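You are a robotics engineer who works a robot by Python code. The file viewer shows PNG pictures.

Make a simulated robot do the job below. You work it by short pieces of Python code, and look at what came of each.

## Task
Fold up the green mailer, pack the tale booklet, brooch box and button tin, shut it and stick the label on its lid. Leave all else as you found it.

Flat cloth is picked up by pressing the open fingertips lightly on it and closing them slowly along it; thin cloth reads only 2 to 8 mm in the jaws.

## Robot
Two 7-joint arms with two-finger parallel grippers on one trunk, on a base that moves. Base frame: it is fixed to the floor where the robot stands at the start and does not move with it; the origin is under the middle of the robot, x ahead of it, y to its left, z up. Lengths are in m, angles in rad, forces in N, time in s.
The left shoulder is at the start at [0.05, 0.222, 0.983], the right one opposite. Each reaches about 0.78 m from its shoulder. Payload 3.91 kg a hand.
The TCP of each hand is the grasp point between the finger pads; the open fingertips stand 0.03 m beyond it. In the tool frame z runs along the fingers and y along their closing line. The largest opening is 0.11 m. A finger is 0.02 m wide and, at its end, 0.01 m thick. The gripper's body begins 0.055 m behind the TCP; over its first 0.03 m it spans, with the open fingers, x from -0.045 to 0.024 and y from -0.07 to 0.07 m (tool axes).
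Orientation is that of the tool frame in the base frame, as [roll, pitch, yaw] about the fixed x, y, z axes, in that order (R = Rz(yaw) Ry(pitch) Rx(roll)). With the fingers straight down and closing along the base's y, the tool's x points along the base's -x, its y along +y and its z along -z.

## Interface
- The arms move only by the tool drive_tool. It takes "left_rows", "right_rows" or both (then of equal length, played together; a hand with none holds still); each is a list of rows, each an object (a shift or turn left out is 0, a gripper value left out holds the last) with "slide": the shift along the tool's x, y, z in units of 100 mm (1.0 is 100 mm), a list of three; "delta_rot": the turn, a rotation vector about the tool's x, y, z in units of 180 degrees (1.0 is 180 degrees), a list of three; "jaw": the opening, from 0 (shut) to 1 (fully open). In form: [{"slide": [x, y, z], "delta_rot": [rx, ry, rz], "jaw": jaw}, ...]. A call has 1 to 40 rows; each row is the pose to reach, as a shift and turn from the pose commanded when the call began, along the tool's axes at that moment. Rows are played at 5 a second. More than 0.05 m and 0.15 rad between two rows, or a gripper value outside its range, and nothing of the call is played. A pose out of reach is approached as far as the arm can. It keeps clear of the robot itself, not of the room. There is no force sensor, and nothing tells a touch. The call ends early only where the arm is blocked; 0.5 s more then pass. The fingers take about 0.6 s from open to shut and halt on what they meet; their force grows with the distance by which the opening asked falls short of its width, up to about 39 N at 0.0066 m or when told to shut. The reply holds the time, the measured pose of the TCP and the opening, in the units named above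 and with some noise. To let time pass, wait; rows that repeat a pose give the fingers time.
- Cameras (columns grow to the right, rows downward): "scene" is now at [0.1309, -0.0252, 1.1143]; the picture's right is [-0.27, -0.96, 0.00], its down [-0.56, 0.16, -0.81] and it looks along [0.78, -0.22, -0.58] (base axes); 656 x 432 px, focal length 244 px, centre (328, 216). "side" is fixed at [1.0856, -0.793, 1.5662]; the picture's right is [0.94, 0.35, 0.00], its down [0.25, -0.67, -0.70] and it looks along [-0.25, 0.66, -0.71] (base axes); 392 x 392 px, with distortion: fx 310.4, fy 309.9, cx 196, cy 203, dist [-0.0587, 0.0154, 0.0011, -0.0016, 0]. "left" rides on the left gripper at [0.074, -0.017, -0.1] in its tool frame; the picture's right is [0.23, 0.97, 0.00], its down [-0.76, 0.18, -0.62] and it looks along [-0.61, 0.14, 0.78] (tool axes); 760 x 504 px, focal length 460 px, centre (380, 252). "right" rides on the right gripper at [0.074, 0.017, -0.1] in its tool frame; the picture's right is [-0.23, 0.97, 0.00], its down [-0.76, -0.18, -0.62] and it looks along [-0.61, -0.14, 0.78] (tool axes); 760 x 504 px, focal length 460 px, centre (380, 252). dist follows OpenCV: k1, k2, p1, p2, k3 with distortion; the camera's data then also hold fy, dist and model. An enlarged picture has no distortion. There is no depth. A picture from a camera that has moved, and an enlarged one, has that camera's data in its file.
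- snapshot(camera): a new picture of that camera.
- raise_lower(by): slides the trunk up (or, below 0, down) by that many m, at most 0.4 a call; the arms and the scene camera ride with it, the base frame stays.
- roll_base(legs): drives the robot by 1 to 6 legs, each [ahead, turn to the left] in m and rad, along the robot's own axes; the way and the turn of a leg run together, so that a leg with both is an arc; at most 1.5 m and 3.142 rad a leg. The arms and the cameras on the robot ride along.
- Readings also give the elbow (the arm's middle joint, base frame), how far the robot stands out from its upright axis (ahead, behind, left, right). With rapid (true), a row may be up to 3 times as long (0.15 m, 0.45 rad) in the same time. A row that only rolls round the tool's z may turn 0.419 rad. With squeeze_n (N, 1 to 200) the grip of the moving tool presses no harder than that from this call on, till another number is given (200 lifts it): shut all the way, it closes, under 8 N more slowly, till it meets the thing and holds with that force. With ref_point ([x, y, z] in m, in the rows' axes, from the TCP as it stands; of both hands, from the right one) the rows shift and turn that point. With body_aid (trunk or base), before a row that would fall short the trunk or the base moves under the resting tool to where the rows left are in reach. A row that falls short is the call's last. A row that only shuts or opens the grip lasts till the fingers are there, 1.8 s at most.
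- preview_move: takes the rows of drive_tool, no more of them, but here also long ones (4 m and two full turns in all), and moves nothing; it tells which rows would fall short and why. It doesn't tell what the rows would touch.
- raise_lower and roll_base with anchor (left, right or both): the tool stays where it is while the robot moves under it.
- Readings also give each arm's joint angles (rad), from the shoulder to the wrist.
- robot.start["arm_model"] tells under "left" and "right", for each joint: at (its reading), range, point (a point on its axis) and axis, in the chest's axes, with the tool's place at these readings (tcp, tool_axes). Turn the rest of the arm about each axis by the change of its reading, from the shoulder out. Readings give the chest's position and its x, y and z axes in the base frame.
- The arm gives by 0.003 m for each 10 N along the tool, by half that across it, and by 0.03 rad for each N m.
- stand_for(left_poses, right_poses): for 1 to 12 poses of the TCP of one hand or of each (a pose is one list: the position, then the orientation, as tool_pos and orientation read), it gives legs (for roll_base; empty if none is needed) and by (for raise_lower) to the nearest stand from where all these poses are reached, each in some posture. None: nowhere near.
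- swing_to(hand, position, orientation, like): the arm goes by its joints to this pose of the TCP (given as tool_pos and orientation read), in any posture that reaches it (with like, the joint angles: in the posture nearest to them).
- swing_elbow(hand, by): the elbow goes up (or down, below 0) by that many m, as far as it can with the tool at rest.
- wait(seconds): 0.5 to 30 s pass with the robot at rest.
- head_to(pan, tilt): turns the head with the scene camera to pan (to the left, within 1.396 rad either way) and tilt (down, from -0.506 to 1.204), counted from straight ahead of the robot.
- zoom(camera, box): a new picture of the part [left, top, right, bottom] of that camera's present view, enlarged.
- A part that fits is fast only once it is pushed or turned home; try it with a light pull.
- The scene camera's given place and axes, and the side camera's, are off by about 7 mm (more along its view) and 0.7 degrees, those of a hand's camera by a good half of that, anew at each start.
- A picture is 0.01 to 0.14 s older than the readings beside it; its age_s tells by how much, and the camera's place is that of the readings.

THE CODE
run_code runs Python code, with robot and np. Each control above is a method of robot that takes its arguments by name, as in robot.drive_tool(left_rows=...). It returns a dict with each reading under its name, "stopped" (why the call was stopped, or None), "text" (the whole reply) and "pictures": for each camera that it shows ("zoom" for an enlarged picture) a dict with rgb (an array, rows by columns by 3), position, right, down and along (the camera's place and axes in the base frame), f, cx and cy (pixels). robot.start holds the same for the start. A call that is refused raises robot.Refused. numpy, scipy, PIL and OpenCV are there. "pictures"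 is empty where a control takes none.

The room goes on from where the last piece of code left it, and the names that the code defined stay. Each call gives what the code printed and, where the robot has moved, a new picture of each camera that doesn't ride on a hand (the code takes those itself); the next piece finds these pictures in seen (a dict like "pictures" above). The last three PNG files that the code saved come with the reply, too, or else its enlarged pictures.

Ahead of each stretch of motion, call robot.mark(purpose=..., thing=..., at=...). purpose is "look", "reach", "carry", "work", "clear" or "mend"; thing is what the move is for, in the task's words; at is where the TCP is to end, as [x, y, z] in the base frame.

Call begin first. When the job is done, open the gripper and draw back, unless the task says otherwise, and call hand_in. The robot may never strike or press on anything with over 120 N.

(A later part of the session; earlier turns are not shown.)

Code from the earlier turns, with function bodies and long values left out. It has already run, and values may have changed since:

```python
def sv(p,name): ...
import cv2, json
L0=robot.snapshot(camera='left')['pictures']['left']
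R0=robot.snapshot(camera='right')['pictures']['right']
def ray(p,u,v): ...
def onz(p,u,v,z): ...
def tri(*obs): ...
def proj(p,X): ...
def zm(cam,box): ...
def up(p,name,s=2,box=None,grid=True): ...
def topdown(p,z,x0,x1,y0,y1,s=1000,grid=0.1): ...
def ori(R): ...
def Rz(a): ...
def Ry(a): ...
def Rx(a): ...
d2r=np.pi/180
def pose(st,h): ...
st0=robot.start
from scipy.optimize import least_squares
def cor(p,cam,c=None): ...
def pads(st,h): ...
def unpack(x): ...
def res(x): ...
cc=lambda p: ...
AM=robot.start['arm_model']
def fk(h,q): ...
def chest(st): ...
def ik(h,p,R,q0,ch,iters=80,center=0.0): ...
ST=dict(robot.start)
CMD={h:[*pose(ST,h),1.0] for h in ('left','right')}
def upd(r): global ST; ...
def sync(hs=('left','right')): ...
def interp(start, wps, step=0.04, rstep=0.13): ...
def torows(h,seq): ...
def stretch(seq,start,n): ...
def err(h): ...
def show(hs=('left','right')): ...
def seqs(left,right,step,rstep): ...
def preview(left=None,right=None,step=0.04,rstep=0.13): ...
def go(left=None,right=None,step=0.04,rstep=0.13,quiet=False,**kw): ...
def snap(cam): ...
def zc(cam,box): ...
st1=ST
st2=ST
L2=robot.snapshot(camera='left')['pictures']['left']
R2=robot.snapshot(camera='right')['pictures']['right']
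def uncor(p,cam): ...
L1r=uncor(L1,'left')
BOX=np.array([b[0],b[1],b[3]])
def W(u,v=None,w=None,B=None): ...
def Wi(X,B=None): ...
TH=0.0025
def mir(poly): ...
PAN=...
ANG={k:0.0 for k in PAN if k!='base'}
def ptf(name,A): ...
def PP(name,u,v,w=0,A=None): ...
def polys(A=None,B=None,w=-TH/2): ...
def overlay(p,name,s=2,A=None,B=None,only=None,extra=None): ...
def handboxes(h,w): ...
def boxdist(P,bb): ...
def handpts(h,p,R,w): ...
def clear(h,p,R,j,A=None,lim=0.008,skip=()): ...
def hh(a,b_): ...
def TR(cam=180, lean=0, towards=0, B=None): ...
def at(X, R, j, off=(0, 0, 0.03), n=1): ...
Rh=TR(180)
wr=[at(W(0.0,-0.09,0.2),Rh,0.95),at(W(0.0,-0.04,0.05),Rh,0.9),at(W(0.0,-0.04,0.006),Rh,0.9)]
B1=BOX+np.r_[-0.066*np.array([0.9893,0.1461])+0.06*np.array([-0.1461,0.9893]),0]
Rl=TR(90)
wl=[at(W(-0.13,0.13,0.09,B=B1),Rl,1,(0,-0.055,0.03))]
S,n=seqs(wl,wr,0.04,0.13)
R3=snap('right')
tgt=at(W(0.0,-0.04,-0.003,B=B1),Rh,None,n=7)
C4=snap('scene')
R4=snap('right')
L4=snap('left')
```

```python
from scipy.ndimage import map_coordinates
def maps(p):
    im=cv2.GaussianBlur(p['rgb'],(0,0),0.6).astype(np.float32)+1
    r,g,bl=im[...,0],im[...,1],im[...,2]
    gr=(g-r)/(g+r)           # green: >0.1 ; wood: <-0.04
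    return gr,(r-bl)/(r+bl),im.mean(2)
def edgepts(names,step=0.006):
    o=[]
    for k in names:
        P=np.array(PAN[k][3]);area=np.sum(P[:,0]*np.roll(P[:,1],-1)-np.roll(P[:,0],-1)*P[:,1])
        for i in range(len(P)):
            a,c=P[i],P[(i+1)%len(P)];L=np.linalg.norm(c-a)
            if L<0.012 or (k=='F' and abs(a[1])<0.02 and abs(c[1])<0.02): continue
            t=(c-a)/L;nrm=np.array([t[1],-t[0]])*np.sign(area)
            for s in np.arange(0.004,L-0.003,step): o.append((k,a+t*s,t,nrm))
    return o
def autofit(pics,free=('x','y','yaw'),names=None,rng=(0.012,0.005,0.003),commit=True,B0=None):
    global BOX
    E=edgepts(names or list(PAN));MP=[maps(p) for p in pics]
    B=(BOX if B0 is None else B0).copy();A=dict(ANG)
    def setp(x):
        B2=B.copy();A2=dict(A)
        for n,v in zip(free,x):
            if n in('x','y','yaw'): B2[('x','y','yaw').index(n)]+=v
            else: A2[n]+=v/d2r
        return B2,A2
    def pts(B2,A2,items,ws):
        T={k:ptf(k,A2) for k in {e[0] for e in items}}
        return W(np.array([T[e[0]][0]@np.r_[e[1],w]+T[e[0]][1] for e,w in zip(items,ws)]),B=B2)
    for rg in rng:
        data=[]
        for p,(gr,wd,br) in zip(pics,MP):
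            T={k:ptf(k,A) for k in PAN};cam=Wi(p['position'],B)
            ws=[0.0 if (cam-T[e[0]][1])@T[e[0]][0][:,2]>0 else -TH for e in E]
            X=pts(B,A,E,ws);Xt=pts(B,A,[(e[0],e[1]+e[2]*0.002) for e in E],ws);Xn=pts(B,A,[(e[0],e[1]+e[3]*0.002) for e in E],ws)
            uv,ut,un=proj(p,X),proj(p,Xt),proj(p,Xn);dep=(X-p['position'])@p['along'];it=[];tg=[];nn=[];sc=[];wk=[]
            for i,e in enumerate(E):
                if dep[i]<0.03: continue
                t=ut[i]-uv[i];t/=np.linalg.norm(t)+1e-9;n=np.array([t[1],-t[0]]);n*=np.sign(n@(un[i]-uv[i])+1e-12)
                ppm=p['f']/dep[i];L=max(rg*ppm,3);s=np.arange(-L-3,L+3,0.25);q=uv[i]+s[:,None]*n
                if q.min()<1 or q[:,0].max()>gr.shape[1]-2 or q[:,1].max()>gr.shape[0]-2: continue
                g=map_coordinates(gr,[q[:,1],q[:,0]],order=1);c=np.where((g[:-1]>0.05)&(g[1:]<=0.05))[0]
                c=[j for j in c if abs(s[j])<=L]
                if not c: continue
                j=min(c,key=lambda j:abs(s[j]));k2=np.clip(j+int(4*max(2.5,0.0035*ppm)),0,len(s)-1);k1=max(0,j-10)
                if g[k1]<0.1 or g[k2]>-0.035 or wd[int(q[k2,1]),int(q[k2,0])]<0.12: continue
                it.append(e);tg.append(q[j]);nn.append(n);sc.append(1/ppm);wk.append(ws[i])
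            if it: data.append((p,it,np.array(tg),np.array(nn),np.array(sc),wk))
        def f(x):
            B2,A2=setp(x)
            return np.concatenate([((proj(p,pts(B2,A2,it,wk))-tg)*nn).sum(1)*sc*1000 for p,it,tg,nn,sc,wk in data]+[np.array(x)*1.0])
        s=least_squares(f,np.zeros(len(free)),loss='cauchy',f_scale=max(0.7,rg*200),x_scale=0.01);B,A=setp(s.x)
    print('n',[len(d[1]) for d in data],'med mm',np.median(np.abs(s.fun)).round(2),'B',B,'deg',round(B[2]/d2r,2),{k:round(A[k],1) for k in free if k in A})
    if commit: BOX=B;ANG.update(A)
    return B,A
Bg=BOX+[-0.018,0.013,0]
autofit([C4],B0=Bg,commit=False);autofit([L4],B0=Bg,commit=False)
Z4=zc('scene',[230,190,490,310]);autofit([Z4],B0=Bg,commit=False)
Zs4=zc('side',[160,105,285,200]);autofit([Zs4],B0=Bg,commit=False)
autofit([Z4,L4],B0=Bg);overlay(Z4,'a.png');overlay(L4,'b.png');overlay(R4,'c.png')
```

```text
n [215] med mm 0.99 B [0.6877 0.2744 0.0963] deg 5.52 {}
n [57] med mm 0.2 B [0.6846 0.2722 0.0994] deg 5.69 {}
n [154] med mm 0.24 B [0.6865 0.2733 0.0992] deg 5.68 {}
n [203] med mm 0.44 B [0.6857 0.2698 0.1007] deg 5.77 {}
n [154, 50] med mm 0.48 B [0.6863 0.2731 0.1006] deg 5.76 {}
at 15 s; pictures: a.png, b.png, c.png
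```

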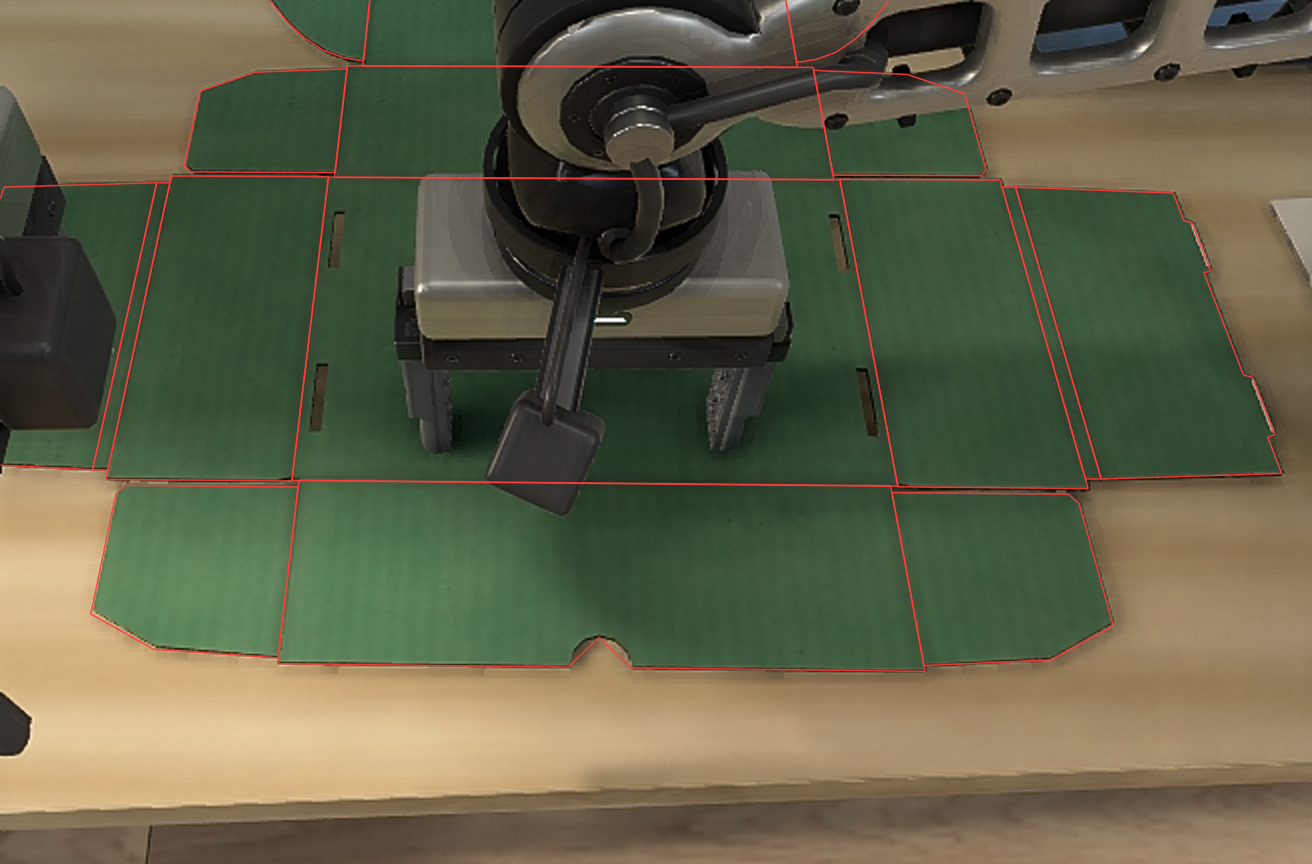

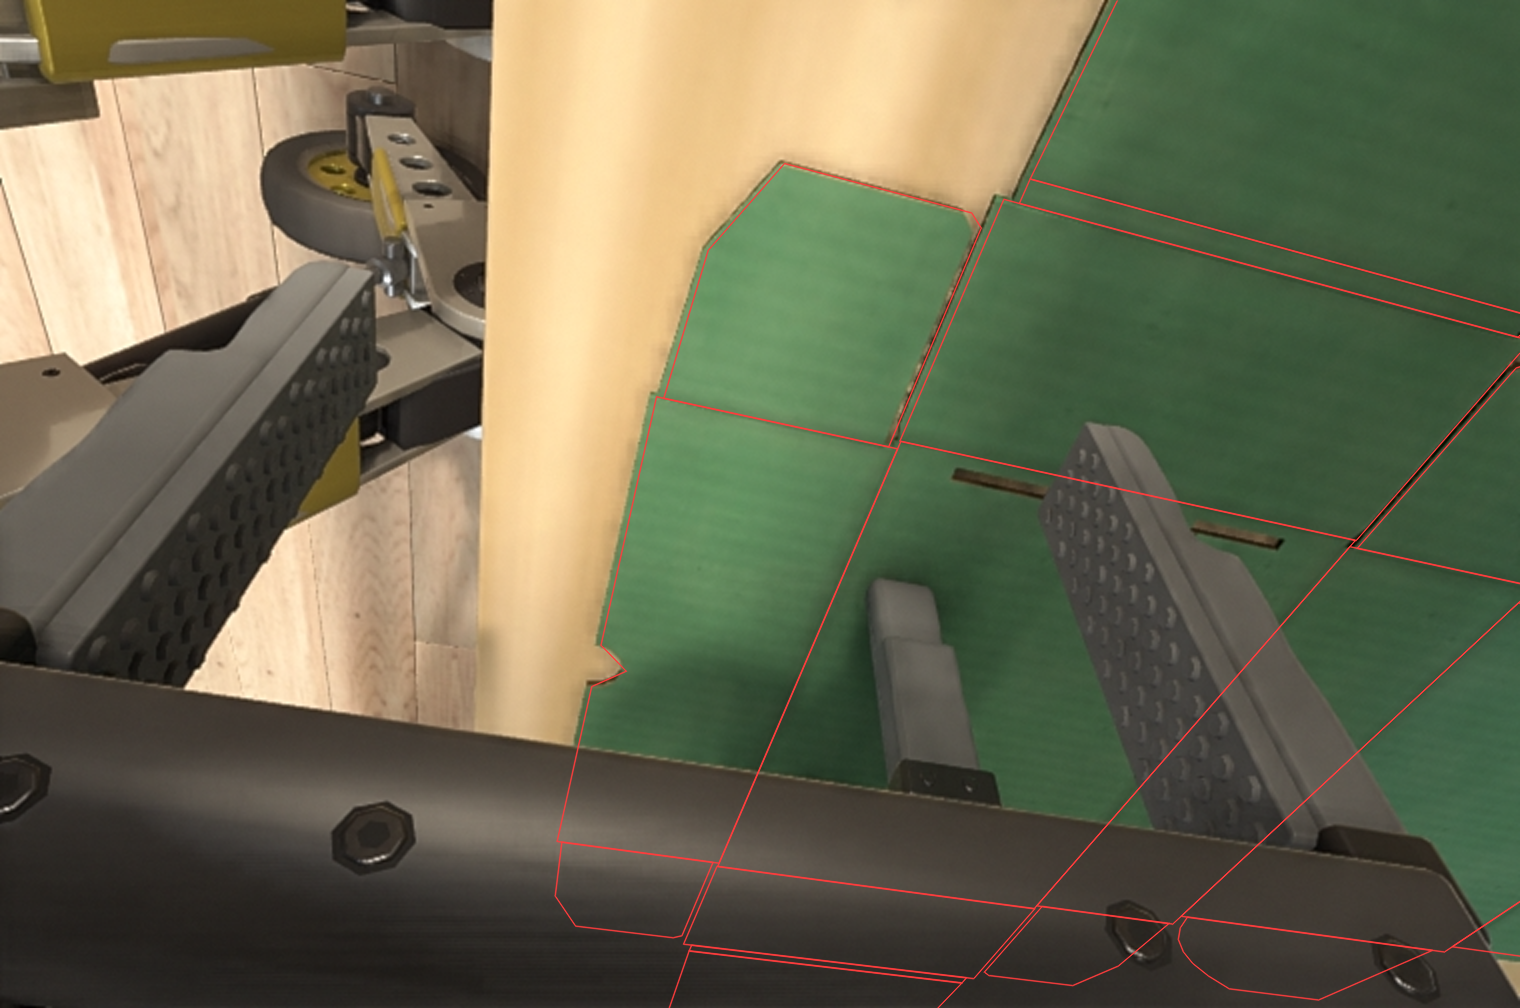

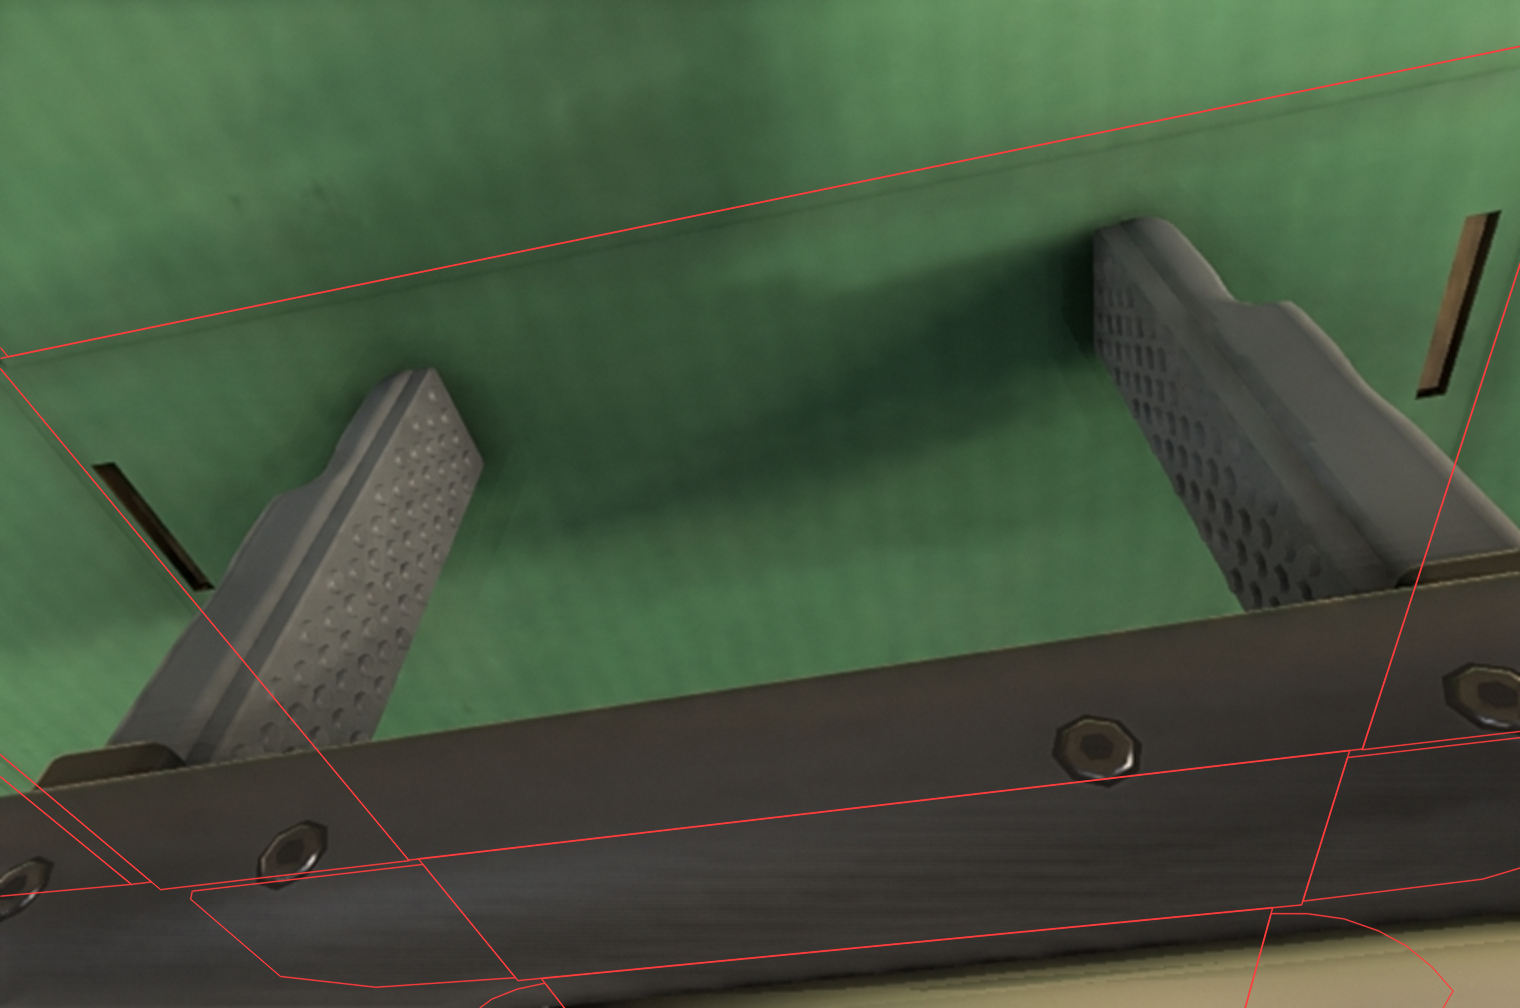

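```python
BOX=np.array([0.6856,0.2728,0.0995])
Rh=TR(180);Rl=TR(90,2.5,180)
Bo=(0,-0.055,0.03)
robot.mark(purpose='reach',thing='green mailer',at=at(W(0.008,-0.042,0),Rh,0.9)[0].tolist())
upd(robot.swing_elbow(hand='right',by=0.07));show(['right'])
wr=[(CMD['right'][0]+[0,0,0.012],None,None),at(W(0.008,-0.042,0.009),Rh,None,n=4),at(W(0.008,-0.042,-0.0045),Rh,None,n=3)]
wl=[at(W(-0.153,0.10,0.04),Rl,1,Bo,n=4),at(W(-0.151,0.085,0.015),Rl,1,Bo,n=2),at(W(-0.150,0.085,-0.001),Rl,1,Bo,n=2)]
S,n=seqs(wl,wr,0.04,0.13);print([hh(a,b_) for a,b_ in zip(S['left'],S['right'])])
preview(left=wl,right=wr)
```

```text
right pos [0.6325 0.2739 0.8122] err mm [0.7 1.4 2.2] deg [0.  0.  0.2] w 0.0995 q [ 1.66  0.3  -2.    1.97 -1.65  1.17 -1.48] elbow [0.668 0.008 1.117]
[(46.4, 'body'), (42.6, 'body'), (43.5, 'body'), (36.4, 'body'), (43.4, 'body'), (36.1, 'body'), (35.9, 'body'), (35.7, 'body')]
8 rows: every row is in reach
at 16 s; pictures: scene, side
```

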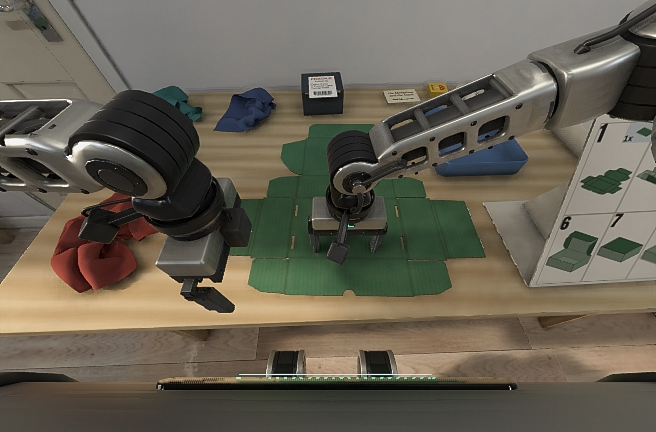

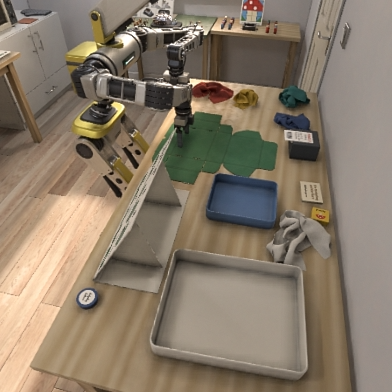

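```python
robot.mark(purpose='reach',thing='green mailer front wall',at=wl[-1][0].tolist())
go(left=wl,right=wr)
L5=snap('left');overlay(L5,'a.png')
Z5=zc('scene',[230,190,490,310]);autofit([Z5],commit=False);autofit([L5],commit=False)
print(Wi(pose(ST,'left')[0]+pose(ST,'left')[1]@np.array(Bo)),Wi(pose(ST,'right')[0]))
```

```text
left pos [0.5837 0.3461 0.8144] err mm [ 2.4 -1.7  0. ] deg [0.1 0.  0.2] w 0.1098 q [ 1.28  0.47 -1.66  2.18  1.19 -1.55  0.15] elbow [0.569 0.636 1.024]
right pos [0.6979 0.2321 0.8135] err mm [0.2 0.3 5. ] deg [-0.1 -0.1  0.2] w 0.0994 q [ 1.65  0.44 -2.    1.83 -1.6   1.17 -1.74] elbow [ 0.661 -0.03   1.113]
n [124] med mm 0.25 B [0.686  0.2736 0.098 ] deg 5.62 {}
n [26] med mm 0.12 B [0.6847 0.2641 0.1031] deg 5.91 {}
[-0.1478  0.0829 -0.001 ] [ 0.0082 -0.0417  0.0305]
at 18 s; pictures: scene, side, a.png
```

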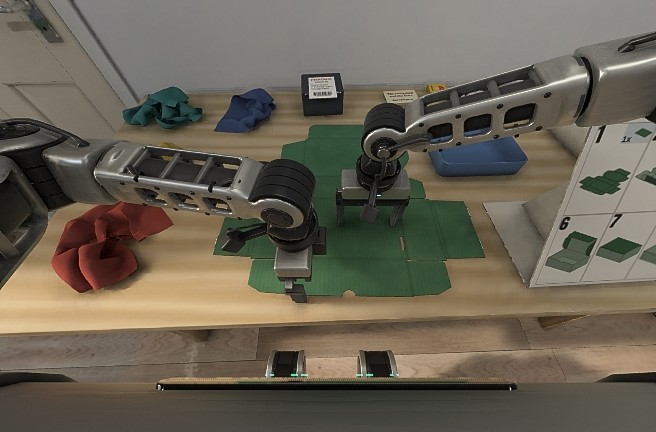

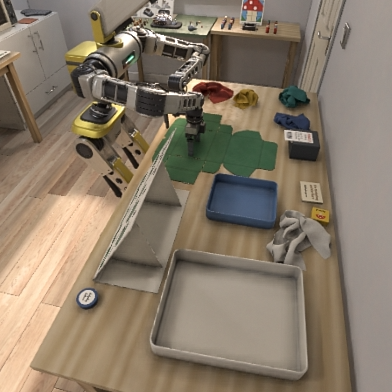

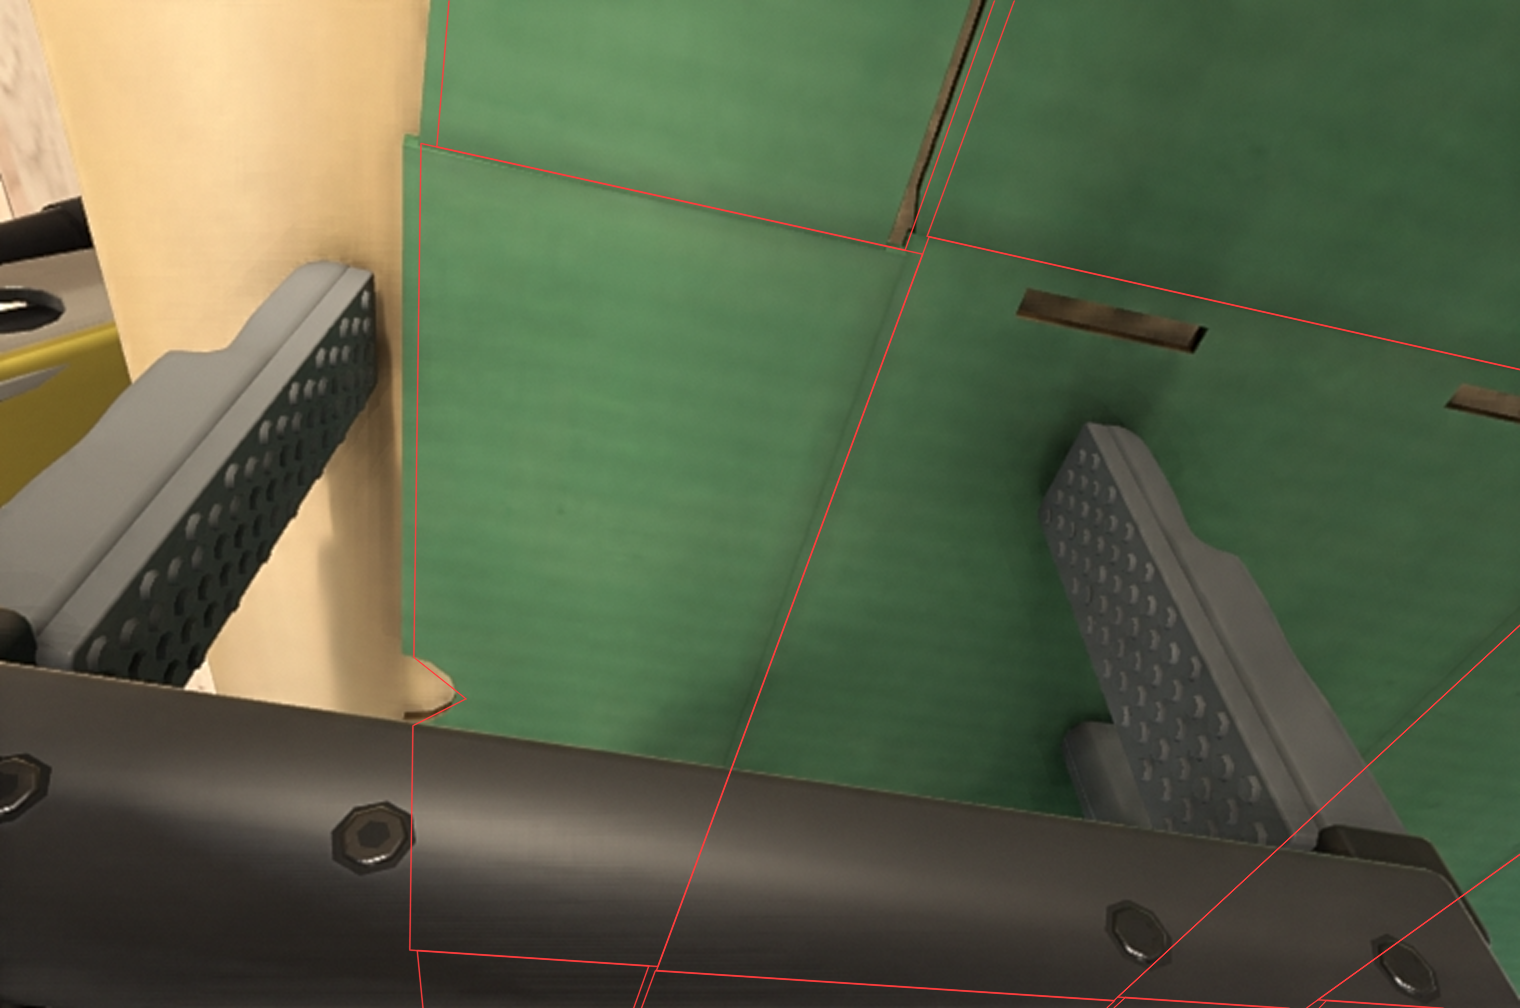

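```python
ps=[robot.snapshot(camera='left')['pictures']['left'] for i in range(4)]
for p in ps: print(p['position'],p['along'],p['age_s'])
def camtool(p,st,h):
    t,R=pose(st,h);return R.T@(np.array(p['position'])-t),R.T@np.array(p['along']),R.T@np.array(p['right'])
print(camtool(L0,st0,'left'),camtool(ps[0],ST,'left'),camtool(L2,st2,'left'),sep='\n')
print(proj(L5,pads(ST,'left'))*2)
```

```text
[0.5541 0.4176 0.9124] [ 0.2383 -0.5841 -0.7758] 0.04
[0.5541 0.4176 0.9124] [ 0.2383 -0.5841 -0.7758] 0.04
[0.5541 0.4176 0.9124] [ 0.2383 -0.5841 -0.7758] 0.04
[0.5541 0.4176 0.9124] [ 0.2383 -0.5841 -0.7758] 0.04
(array([ 0.0743, -0.0148, -0.0995]), array([-0.6076,  0.1408,  0.7817]), array([ 0.2241,  0.9745, -0.0013]))
(array([ 0.0743, -0.0178, -0.0988]), array([-0.6063,  0.1429,  0.7822]), array([0.2295, 0.9733, 0.0001]))
(array([ 0.0711, -0.0179, -0.1009]), array([-0.6064,  0.1428,  0.7823]), array([ 0.2291,  0.9734, -0.0002]))
[[ 394.3459  281.2534]
 [ 395.2783  394.0445]
 [1104.1147  431.0599]
 [1052.6814  521.3676]]
at 18 s; pictures: none, as the robot has not moved
```

```python
def tool_from_cam(p,h):
    s=-1 if h=='left' else 1
    Bt=np.stack([[-s*0.2291,0.9734,0],[0,0,0],[-0.6063,-s*0.1428,0.7823]],1);Bt[:,1]=np.cross(Bt[:,2],Bt[:,0])
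    U,_,Vt=np.linalg.svd(np.stack([p['right'],p['down'],p['along']],1)@Bt.T);R=U@Vt
    return np.array(p['position'])-R@np.array([0.074,s*0.017,-0.1]),R
for nm,p,h,st in (('L0',L0,'left',st0),('L1',L1r,'left',st1),('R0',R0,'right',st0),('L2',L2,'left',st2),('R2',R2,'right',st2),('now',ps[0],'left',ST)):
    t,R=tool_from_cam(p,h);print(nm,t,np.array(ori(R)),st[h+'_tool_pos'],st[h+'_orientation'])
print(CMD['left'][0],ori(CMD['left'][1]))
p=robot.snapshot(camera='right')['pictures']['right'];t,R=tool_from_cam(p,'right');print(t,ori(R),CMD['right'][0],ori(CMD['right'][1]),ST['right_tool_pos'],ST['right_orientation'])
```

```text
L0 [0.5023 0.1617 0.9224] [ 3.1396 -0.0003  3.1401] [0.5024, 0.1597, 0.9228] [3.141, -0.001, -3.138]
L1 [0.5023 0.1614 1.0411] [-3.1413  0.001  -3.1413] [0.5019, 0.1605, 1.042] [3.141, -0.001, -3.138]
R0 [ 0.3946 -0.2466  0.9657] [-3.1414  0.001  -3.1404] [0.3945, -0.2484, 0.9665] [-3.141, -0.001, -3.14]
L2 [0.7793 0.479  1.0431] [ 3.1408 -0.001  -3.0261] [0.7764, 0.4795, 1.0422] [3.141, -0.001, -3.026]
R2 [0.7187 0.0616 1.0871] [-3.1408  0.0025 -3.0248] [0.7175, 0.0605, 1.0863] [3.14, 0.0, -3.028]
now [0.583  0.3463 0.8132] [ 3.0981 -0.0008  1.6744] [0.5837, 0.3461, 0.8144] [3.098, -0.001, 1.674]
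[0.5813 0.3478 0.8144] [3.0979594222899354, 0.0, 1.670296326794897]
[0.699  0.2343 0.8125] [3.140340304030981, 0.0036428235824024213, -3.035239995292965] [0.6977 0.2318 0.8085] [-3.141592653589793, 0.0, -3.042092653589793] [0.6979, 0.2321, 0.8135] [-3.14, 0.002, -3.039]
at 18 s; pictures: none, as the robot has not moved
```

```python
CMD['left'][0]=CMD['left'][0]+[0.0016,-0.0015,0];CMD['left'][1]=Rz(0.004)@CMD['left'][1]
CMD['right'][0]=CMD['right'][0]+[0.0007,0.0002,0];CMD['right'][1]=Rz(0.0035)@CMD['right'][1]
def tip(h,off=(0,0,0.03),meas=False):
    p,R=pose(ST,h) if meas else CMD[h][:2]
    return Wi(p+R@np.array(off))
t0=tip('left',Bo);print(t0)
ue=t0[0]+0.0038   # edge as seen from the pad
def arcF(th,inter): 
    r=0.070-inter
    return W(ue+0.070-r*np.cos(th*d2r),0.085,-0.0032+0.070*np.sin(th*d2r))
robot.mark(purpose='work',thing='green mailer front wall',at=at(arcF(25,0.003),Rl,1,Bo)[0].tolist())
go(left=[at(W(t0[0],0.085,-0.0032),Rl,1,Bo),at(arcF(0,0.002),Rl,1,Bo,n=2),at(arcF(0,0.002),Rl,1,Bo)]+[at(arcF(a,0.002+0.001*a/25),Rl,1,Bo) for a in (3,7,12,18,25)])
show(['right'])
L6=snap('left');overlay(L6,'a.png',A={'F':25})
Z6=zc('scene',[230,190,490,310]);overlay(Z6,'b.png',A={'F':25})
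```

```text
[-0.1486  0.0831 -0.001 ]
left pos [0.5967 0.3484 0.8436] err mm [ 1.  -0.8  1.8] deg [ 0.1  0.1 -0.2] w 0.1098 q [ 1.34  0.48 -1.6   2.17  1.28 -1.58  0.11] elbow [0.574 0.636 1.038]
right pos [0.698  0.2323 0.8135] err mm [-0.4  0.3  5. ] deg [-0.  -0.1 -0.1] w 0.0995 q [ 1.65  0.44 -2.    1.83 -1.6   1.17 -1.74] elbow [ 0.661 -0.03   1.113]
at 21 s; pictures: scene, side, a.png, b.png
```

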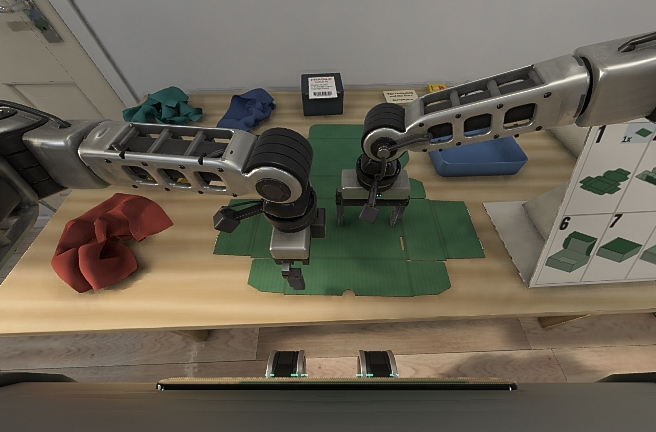

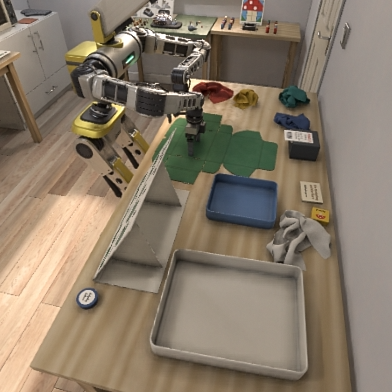

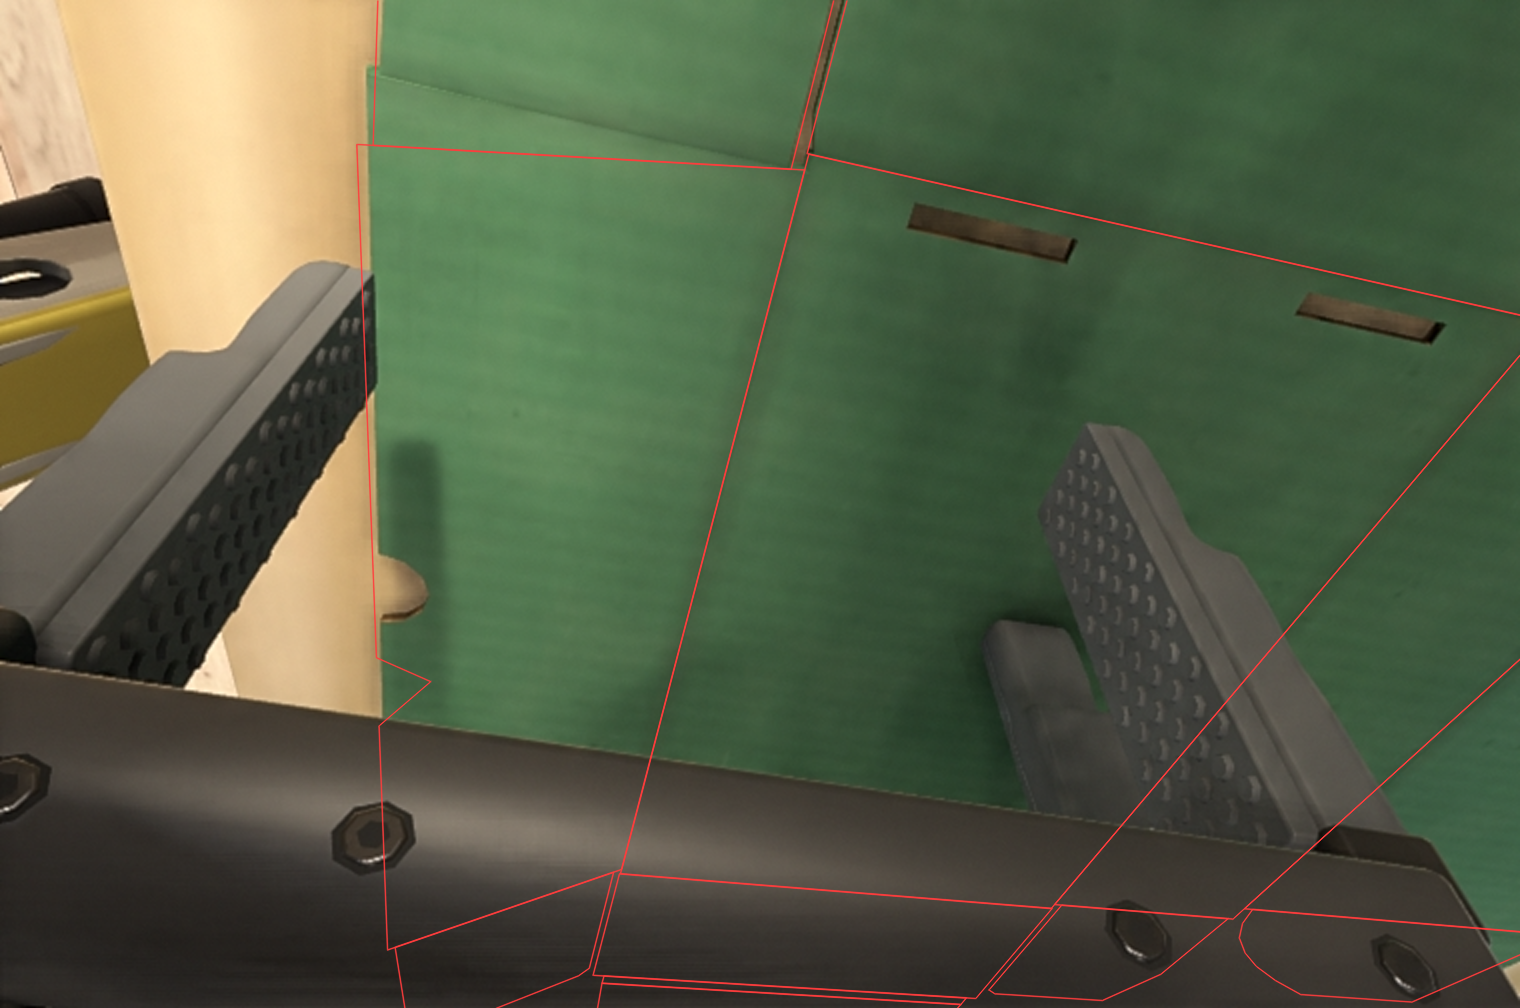

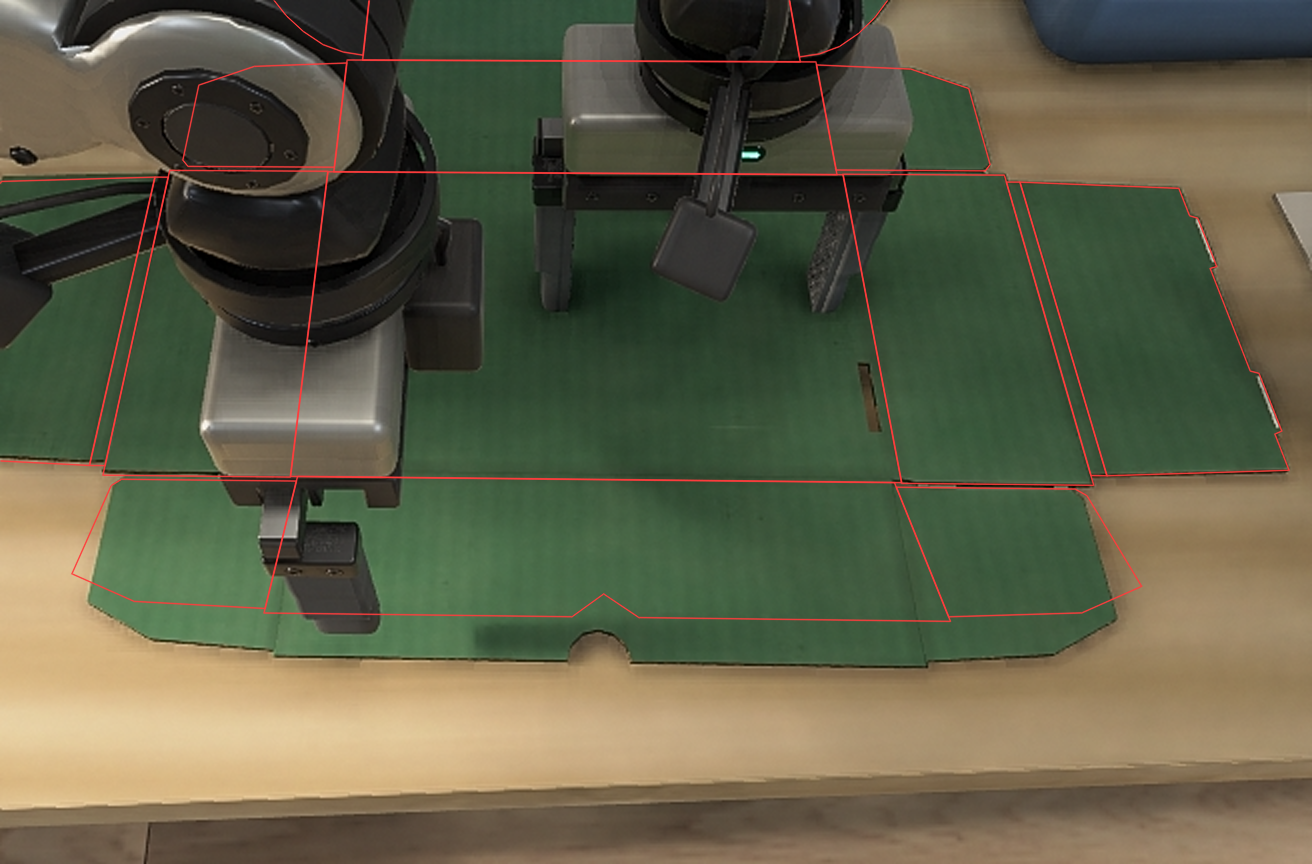

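```python
autofit([Z6],commit=False);autofit([Z5],commit=False)
def reg(a,b_,box):
    x0,y0,x1,y1=box;f=lambda p:cv2.cvtColor(p['rgb'][y0:y1,x0:x1],cv2.COLOR_RGB2GRAY).astype(np.float32)
    w=np.eye(2,3,dtype=np.float32);_,w=cv2.findTransformECC(f(a),f(b_),w,cv2.MOTION_TRANSLATION);return w[:,2]
for nm,bx in (('tray',(510,0,650,45)),('left ear',(30,270,110,340)),('notch',(270,300,330,345)),('right ear',(500,280,570,345)),('right end',(590,180,655,250))):
    print(nm,reg(Z5,Z6,bx)*0.47/Z5['f']*1000)
Zl=zc('left',[130,100,250,220]);up(Zl,'a.png',1)
Zs=zc('scene',[260,255,330,305]);up(Zs,'b.png',1)
```

```text
n [142] med mm 0.28 B [0.6868 0.2738 0.0947] deg 5.43 {}
n [124] med mm 0.25 B [0.686  0.2736 0.098 ] deg 5.62 {}
tray [-0.0314 -0.1732]
left ear [-0.5522 -1.4339]
notch [-5.4281  3.2856]
right ear [-0.1344  0.0445]
right end [0.0142 0.3042]
at 21 s; pictures: a.png, b.png
```

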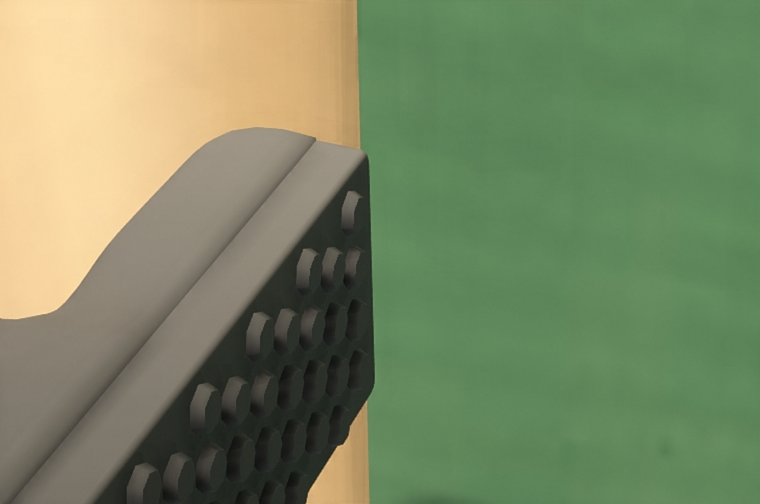

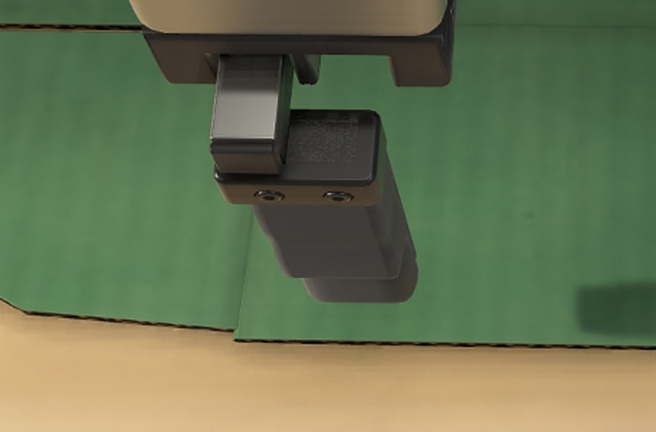

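```python
BOX=np.array([0.6864,0.2730,0.0962])
Rl=TR(90,2.0,180)
ue=-0.145
def arcF(th,inter,w0=-0.0035):
    r=0.070-inter
    return W(ue+0.070-r*np.cos(th*d2r),0.08,w0+0.070*np.sin(th*d2r))
robot.mark(purpose='mend',thing='green mailer front wall',at=at(arcF(0,0.002),Rl,1,Bo)[0].tolist())
pr=CMD['right'][0]-[0,0,0.006]
go(left=[at(W(-0.150,0.08,0.012),Rl,1,Bo),at(W(-0.149,0.08,-0.0045),Rl,1,Bo,n=2),at(arcF(0,0.003,-0.004),Rl,1,Bo,n=2)],right=[(pr,None,None,3),(pr,None,None,2)])
La=snap('left');Zl=zc('left',[130,100,250,220]);up(Zl,'a.png',1)
Z7=zc('scene',[230,190,490,310]);print(reg(Z6,Z7,(30,270,110,340))*0.47/Z5['f']*1000,reg(Z6,Z7,(510,0,650,45))*0.47/Z5['f']*1000)
print(tip('left',Bo,True),Wi(tool_from_cam(uncor(La,'left'),'left')[0]+Rl@np.array(Bo)))
```

```text
left pos [0.5883 0.345  0.8115] err mm [-2.7  0.8  0.6] deg [-0.   0.4 -0.1] w 0.1098 q [ 1.28  0.46 -1.67  2.14  1.2  -1.52  0.11] elbow [0.568 0.632 1.021]
right pos [0.698  0.2323 0.8134] err mm [-0.4  0.3 10.9] deg [-0.  -0.2 -0.1] w 0.0995 q [ 1.65  0.44 -2.    1.83 -1.61  1.17 -1.74] elbow [ 0.66  -0.029  1.114]
[ 0.5478 -0.3238] [-0.7122  0.7966]
[-0.1449  0.0812 -0.0031] [-0.1455  0.082  -0.0038]
at 22 s; pictures: scene, side, a.png
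```

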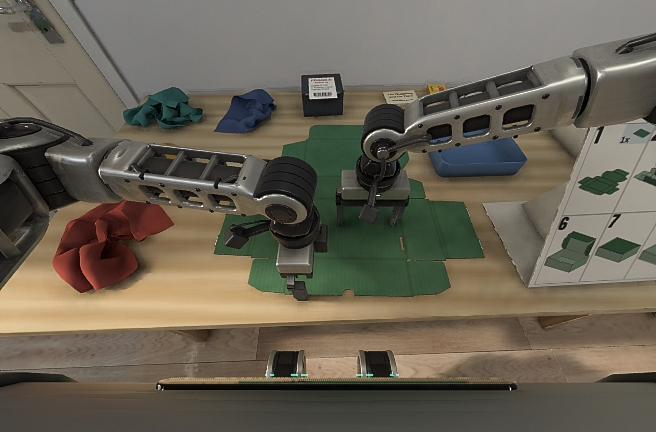

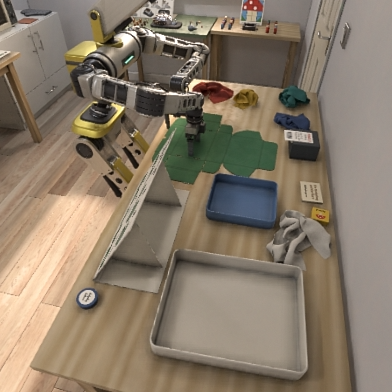

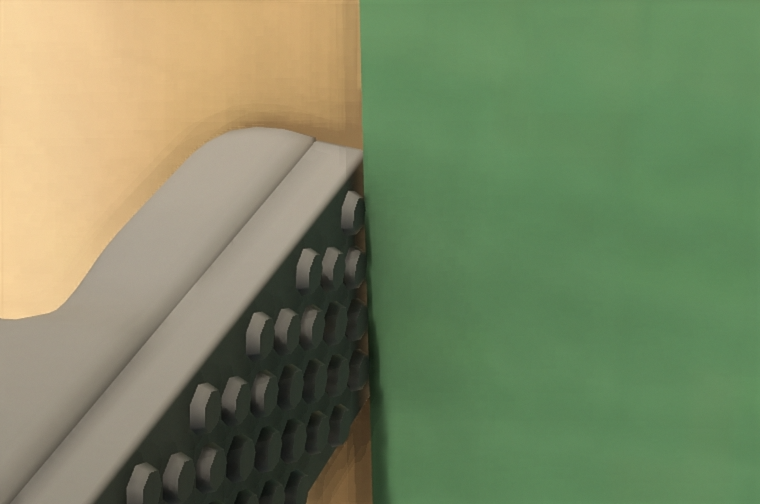

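```python
robot.mark(purpose='work',thing='green mailer front wall',at=at(arcF(14,0.004),Rl,1,Bo)[0].tolist())
go(left=[at(arcF(a,0.003+0.001*min(1,a/8),-0.004),Rl,1,Bo) for a in (3,8,14)])
La=snap('left');overlay(La,'a.png',A={'F':13})
```

```text
left pos [0.5924 0.3476 0.8277] err mm [-1.6  3.1 -0.1] deg [ 0.2 -0.  -0.1] w 0.1098 q [ 1.31  0.47 -1.64  2.16  1.24 -1.55  0.11] elbow [0.572 0.632 1.031]
at 23 s; pictures: scene, side, a.png
```

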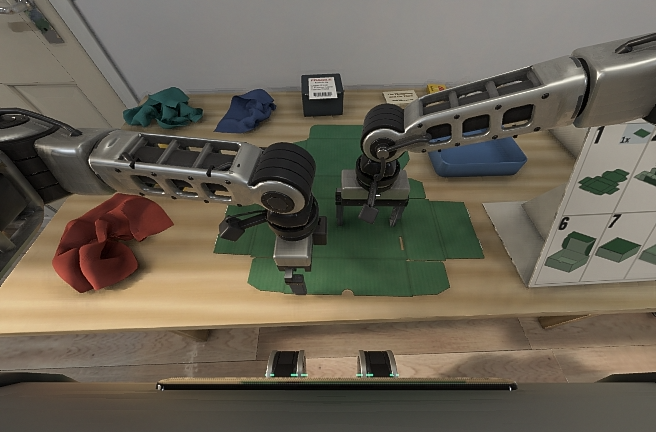

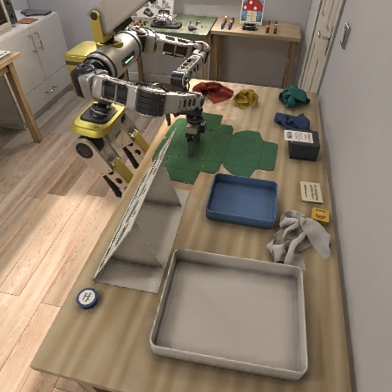

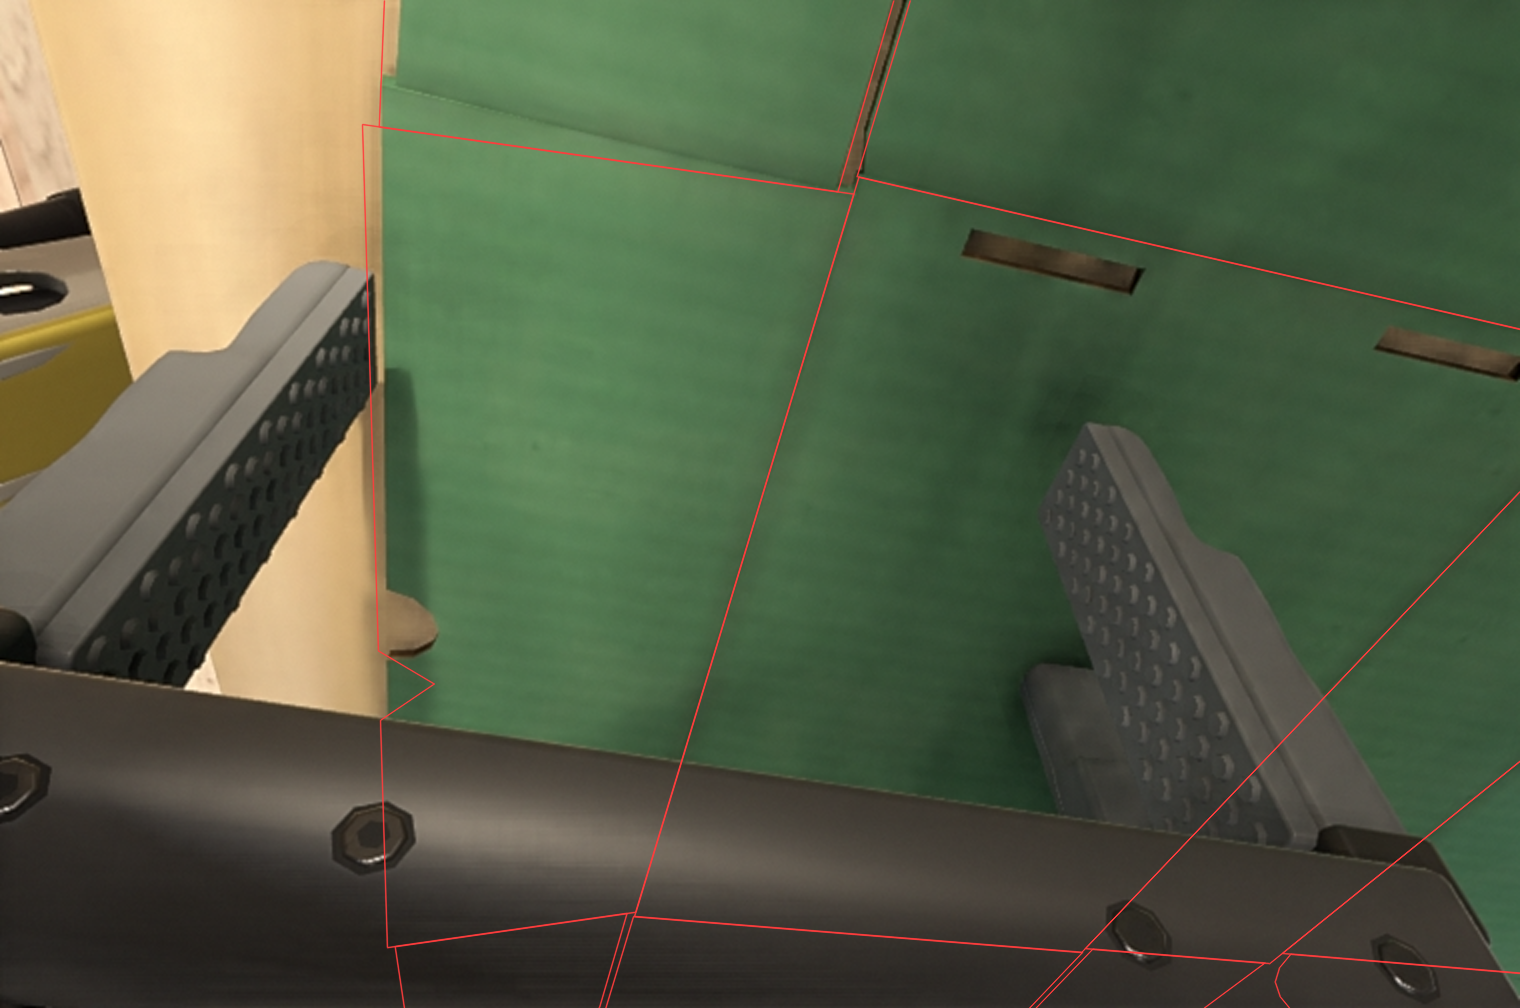

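```python
Z8=zc('scene',[230,190,490,310]);autofit([Z8])
BRD=np.array([[0.5952,-0.0547,0.78],[0.7371,-0.0302,1.0445],[0.8065,-0.4426,1.0444],[0.6582,-0.4667,0.78]])
s_=np.linspace(0,1,30)[:,None,None];t_=np.linspace(0,1,45)[None,:,None]
BP=((BRD[0]*(1-s_)+BRD[1]*s_)*(1-t_)+(BRD[3]*(1-s_)+BRD[2]*s_)*t_).reshape(-1,3)
def segd(P,a,c):
    t=np.clip((P-a)@(c-a)/((c-a)@(c-a)),0,1);return np.linalg.norm(P-a-t[:,None]*(c-a),axis=1).min()
def armcheck(h,seq,ch=None,q=None,pr=True):
    ch=ch or chest(ST);q=np.array(ST[h+'_joint angles']) if q is None else q;o=[];lim=np.array(AM[h]['range'])
    for p,R,j in seq:
        q,e=ik(h,p,R,q,ch);P=fk(h,q)[2]@ch[1].T+ch[0]
        d=min(segd(BP,P[1],P[3])-0.055,segd(BP,P[3],P[5])-0.05);Q=(BP-p)@R
        d2=min(boxdist(Q,bb).min() for bb in handboxes(h,j*0.11).values())
        o.append((e,d,d2,np.minimum(q-lim[:,0],lim[:,1]-q).min()))
    o=np.array(o)
    if pr: print(h,'ik err %.4f board: arm %.3f hand %.3f  joint margin %.2f'%(o[:,0].max(),o[:,1].min(),o[:,2].min(),o[:,3].min()),'q',q.round(2),'elbow',P[3].round(3))
    return q
def check(left=None,right=None,step=0.04,rstep=0.13,cl=False,A=None,lim=0.004):
    S,n=seqs(left,right,step,rstep)
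    for h in S: armcheck(h,S[h])
    sl=S.get('left',[tuple(CMD['left'])]*n);sr=S.get('right',[tuple(CMD['right'])]*n)
    print('hand-hand',min(hh(a,b_) for a,b_ in zip(sl,sr)))
    if cl:
        for h in S:
            for i,s in enumerate(S[h]):
                c=clear(h,*s,A=A,lim=lim)
                if c: print(h,i,c)
    preview(left,right,step,rstep)
tedge=lambda v:(lambda a,c:a[0]+(c[0]-a[0])*(v-a[1])/(c[1]-a[1]))(Wi([0.5462,-0.0381,0.78]),Wi([0.4782,0.4208,0.78]))
print('table edge u',tedge(-0.1),tedge(0.08),[Wi(onz(Z8,u/2,v/2,0.7805))[:2] for u,v in [(0,812),(1310,765)]])
Bp=(0,0.055,0.03)
Rl=TR(90,2.5,0);Rr=TR(180,2.5,270);Rf=(0.0105,-0.06,0.03)
wl=[at(W(0.02,0.15,0.035),Rl,1,Bp),at(W(0.147,0.157,0.02),Rl,1,Bp),at(W(0.147,0.157,-0.002),Rl,1,Bp,n=2)]
wr=[(CMD['right'][0]+[0,0,0.03],None,None),at(W(0.147,-0.156,0.02),Rr,1,Rf,n=5),at(W(0.147,-0.156,-0.002),Rr,1,Rf,n=2)]
check(wl,wr,cl=True)
```

```text
n [129] med mm 0.24 B [0.6873 0.2743 0.0882] deg 5.05 {}
table edge u -0.1797838338118074 -0.19040473917745881 [array([-0.1994,  0.1941]), array([-0.174 , -0.2369])]
left ik err 0.0002 board: arm 0.368 hand 0.368  joint margin 0.39 q [ 1.35  0.49 -1.58  1.44  1.43 -1.47 -0.64] elbow [0.571 0.64  1.044]
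right ik err 0.0001 board: arm 0.022 hand 0.179  joint margin 0.58 q [ 1.56  0.38 -1.92  1.17 -1.4   1.22 -2.36] elbow [ 0.663 -0.015  1.093]
hand-hand (37.5, 'body')
left 8 [('SL', 'tip-', 2.9)]
right 8 [('B', 'tip+', 3.5), ('lid', 'tip+', 3.0)]
9 rows: every row is in reach
at 23 s; pictures: scene, side, 104_zoom.png
```

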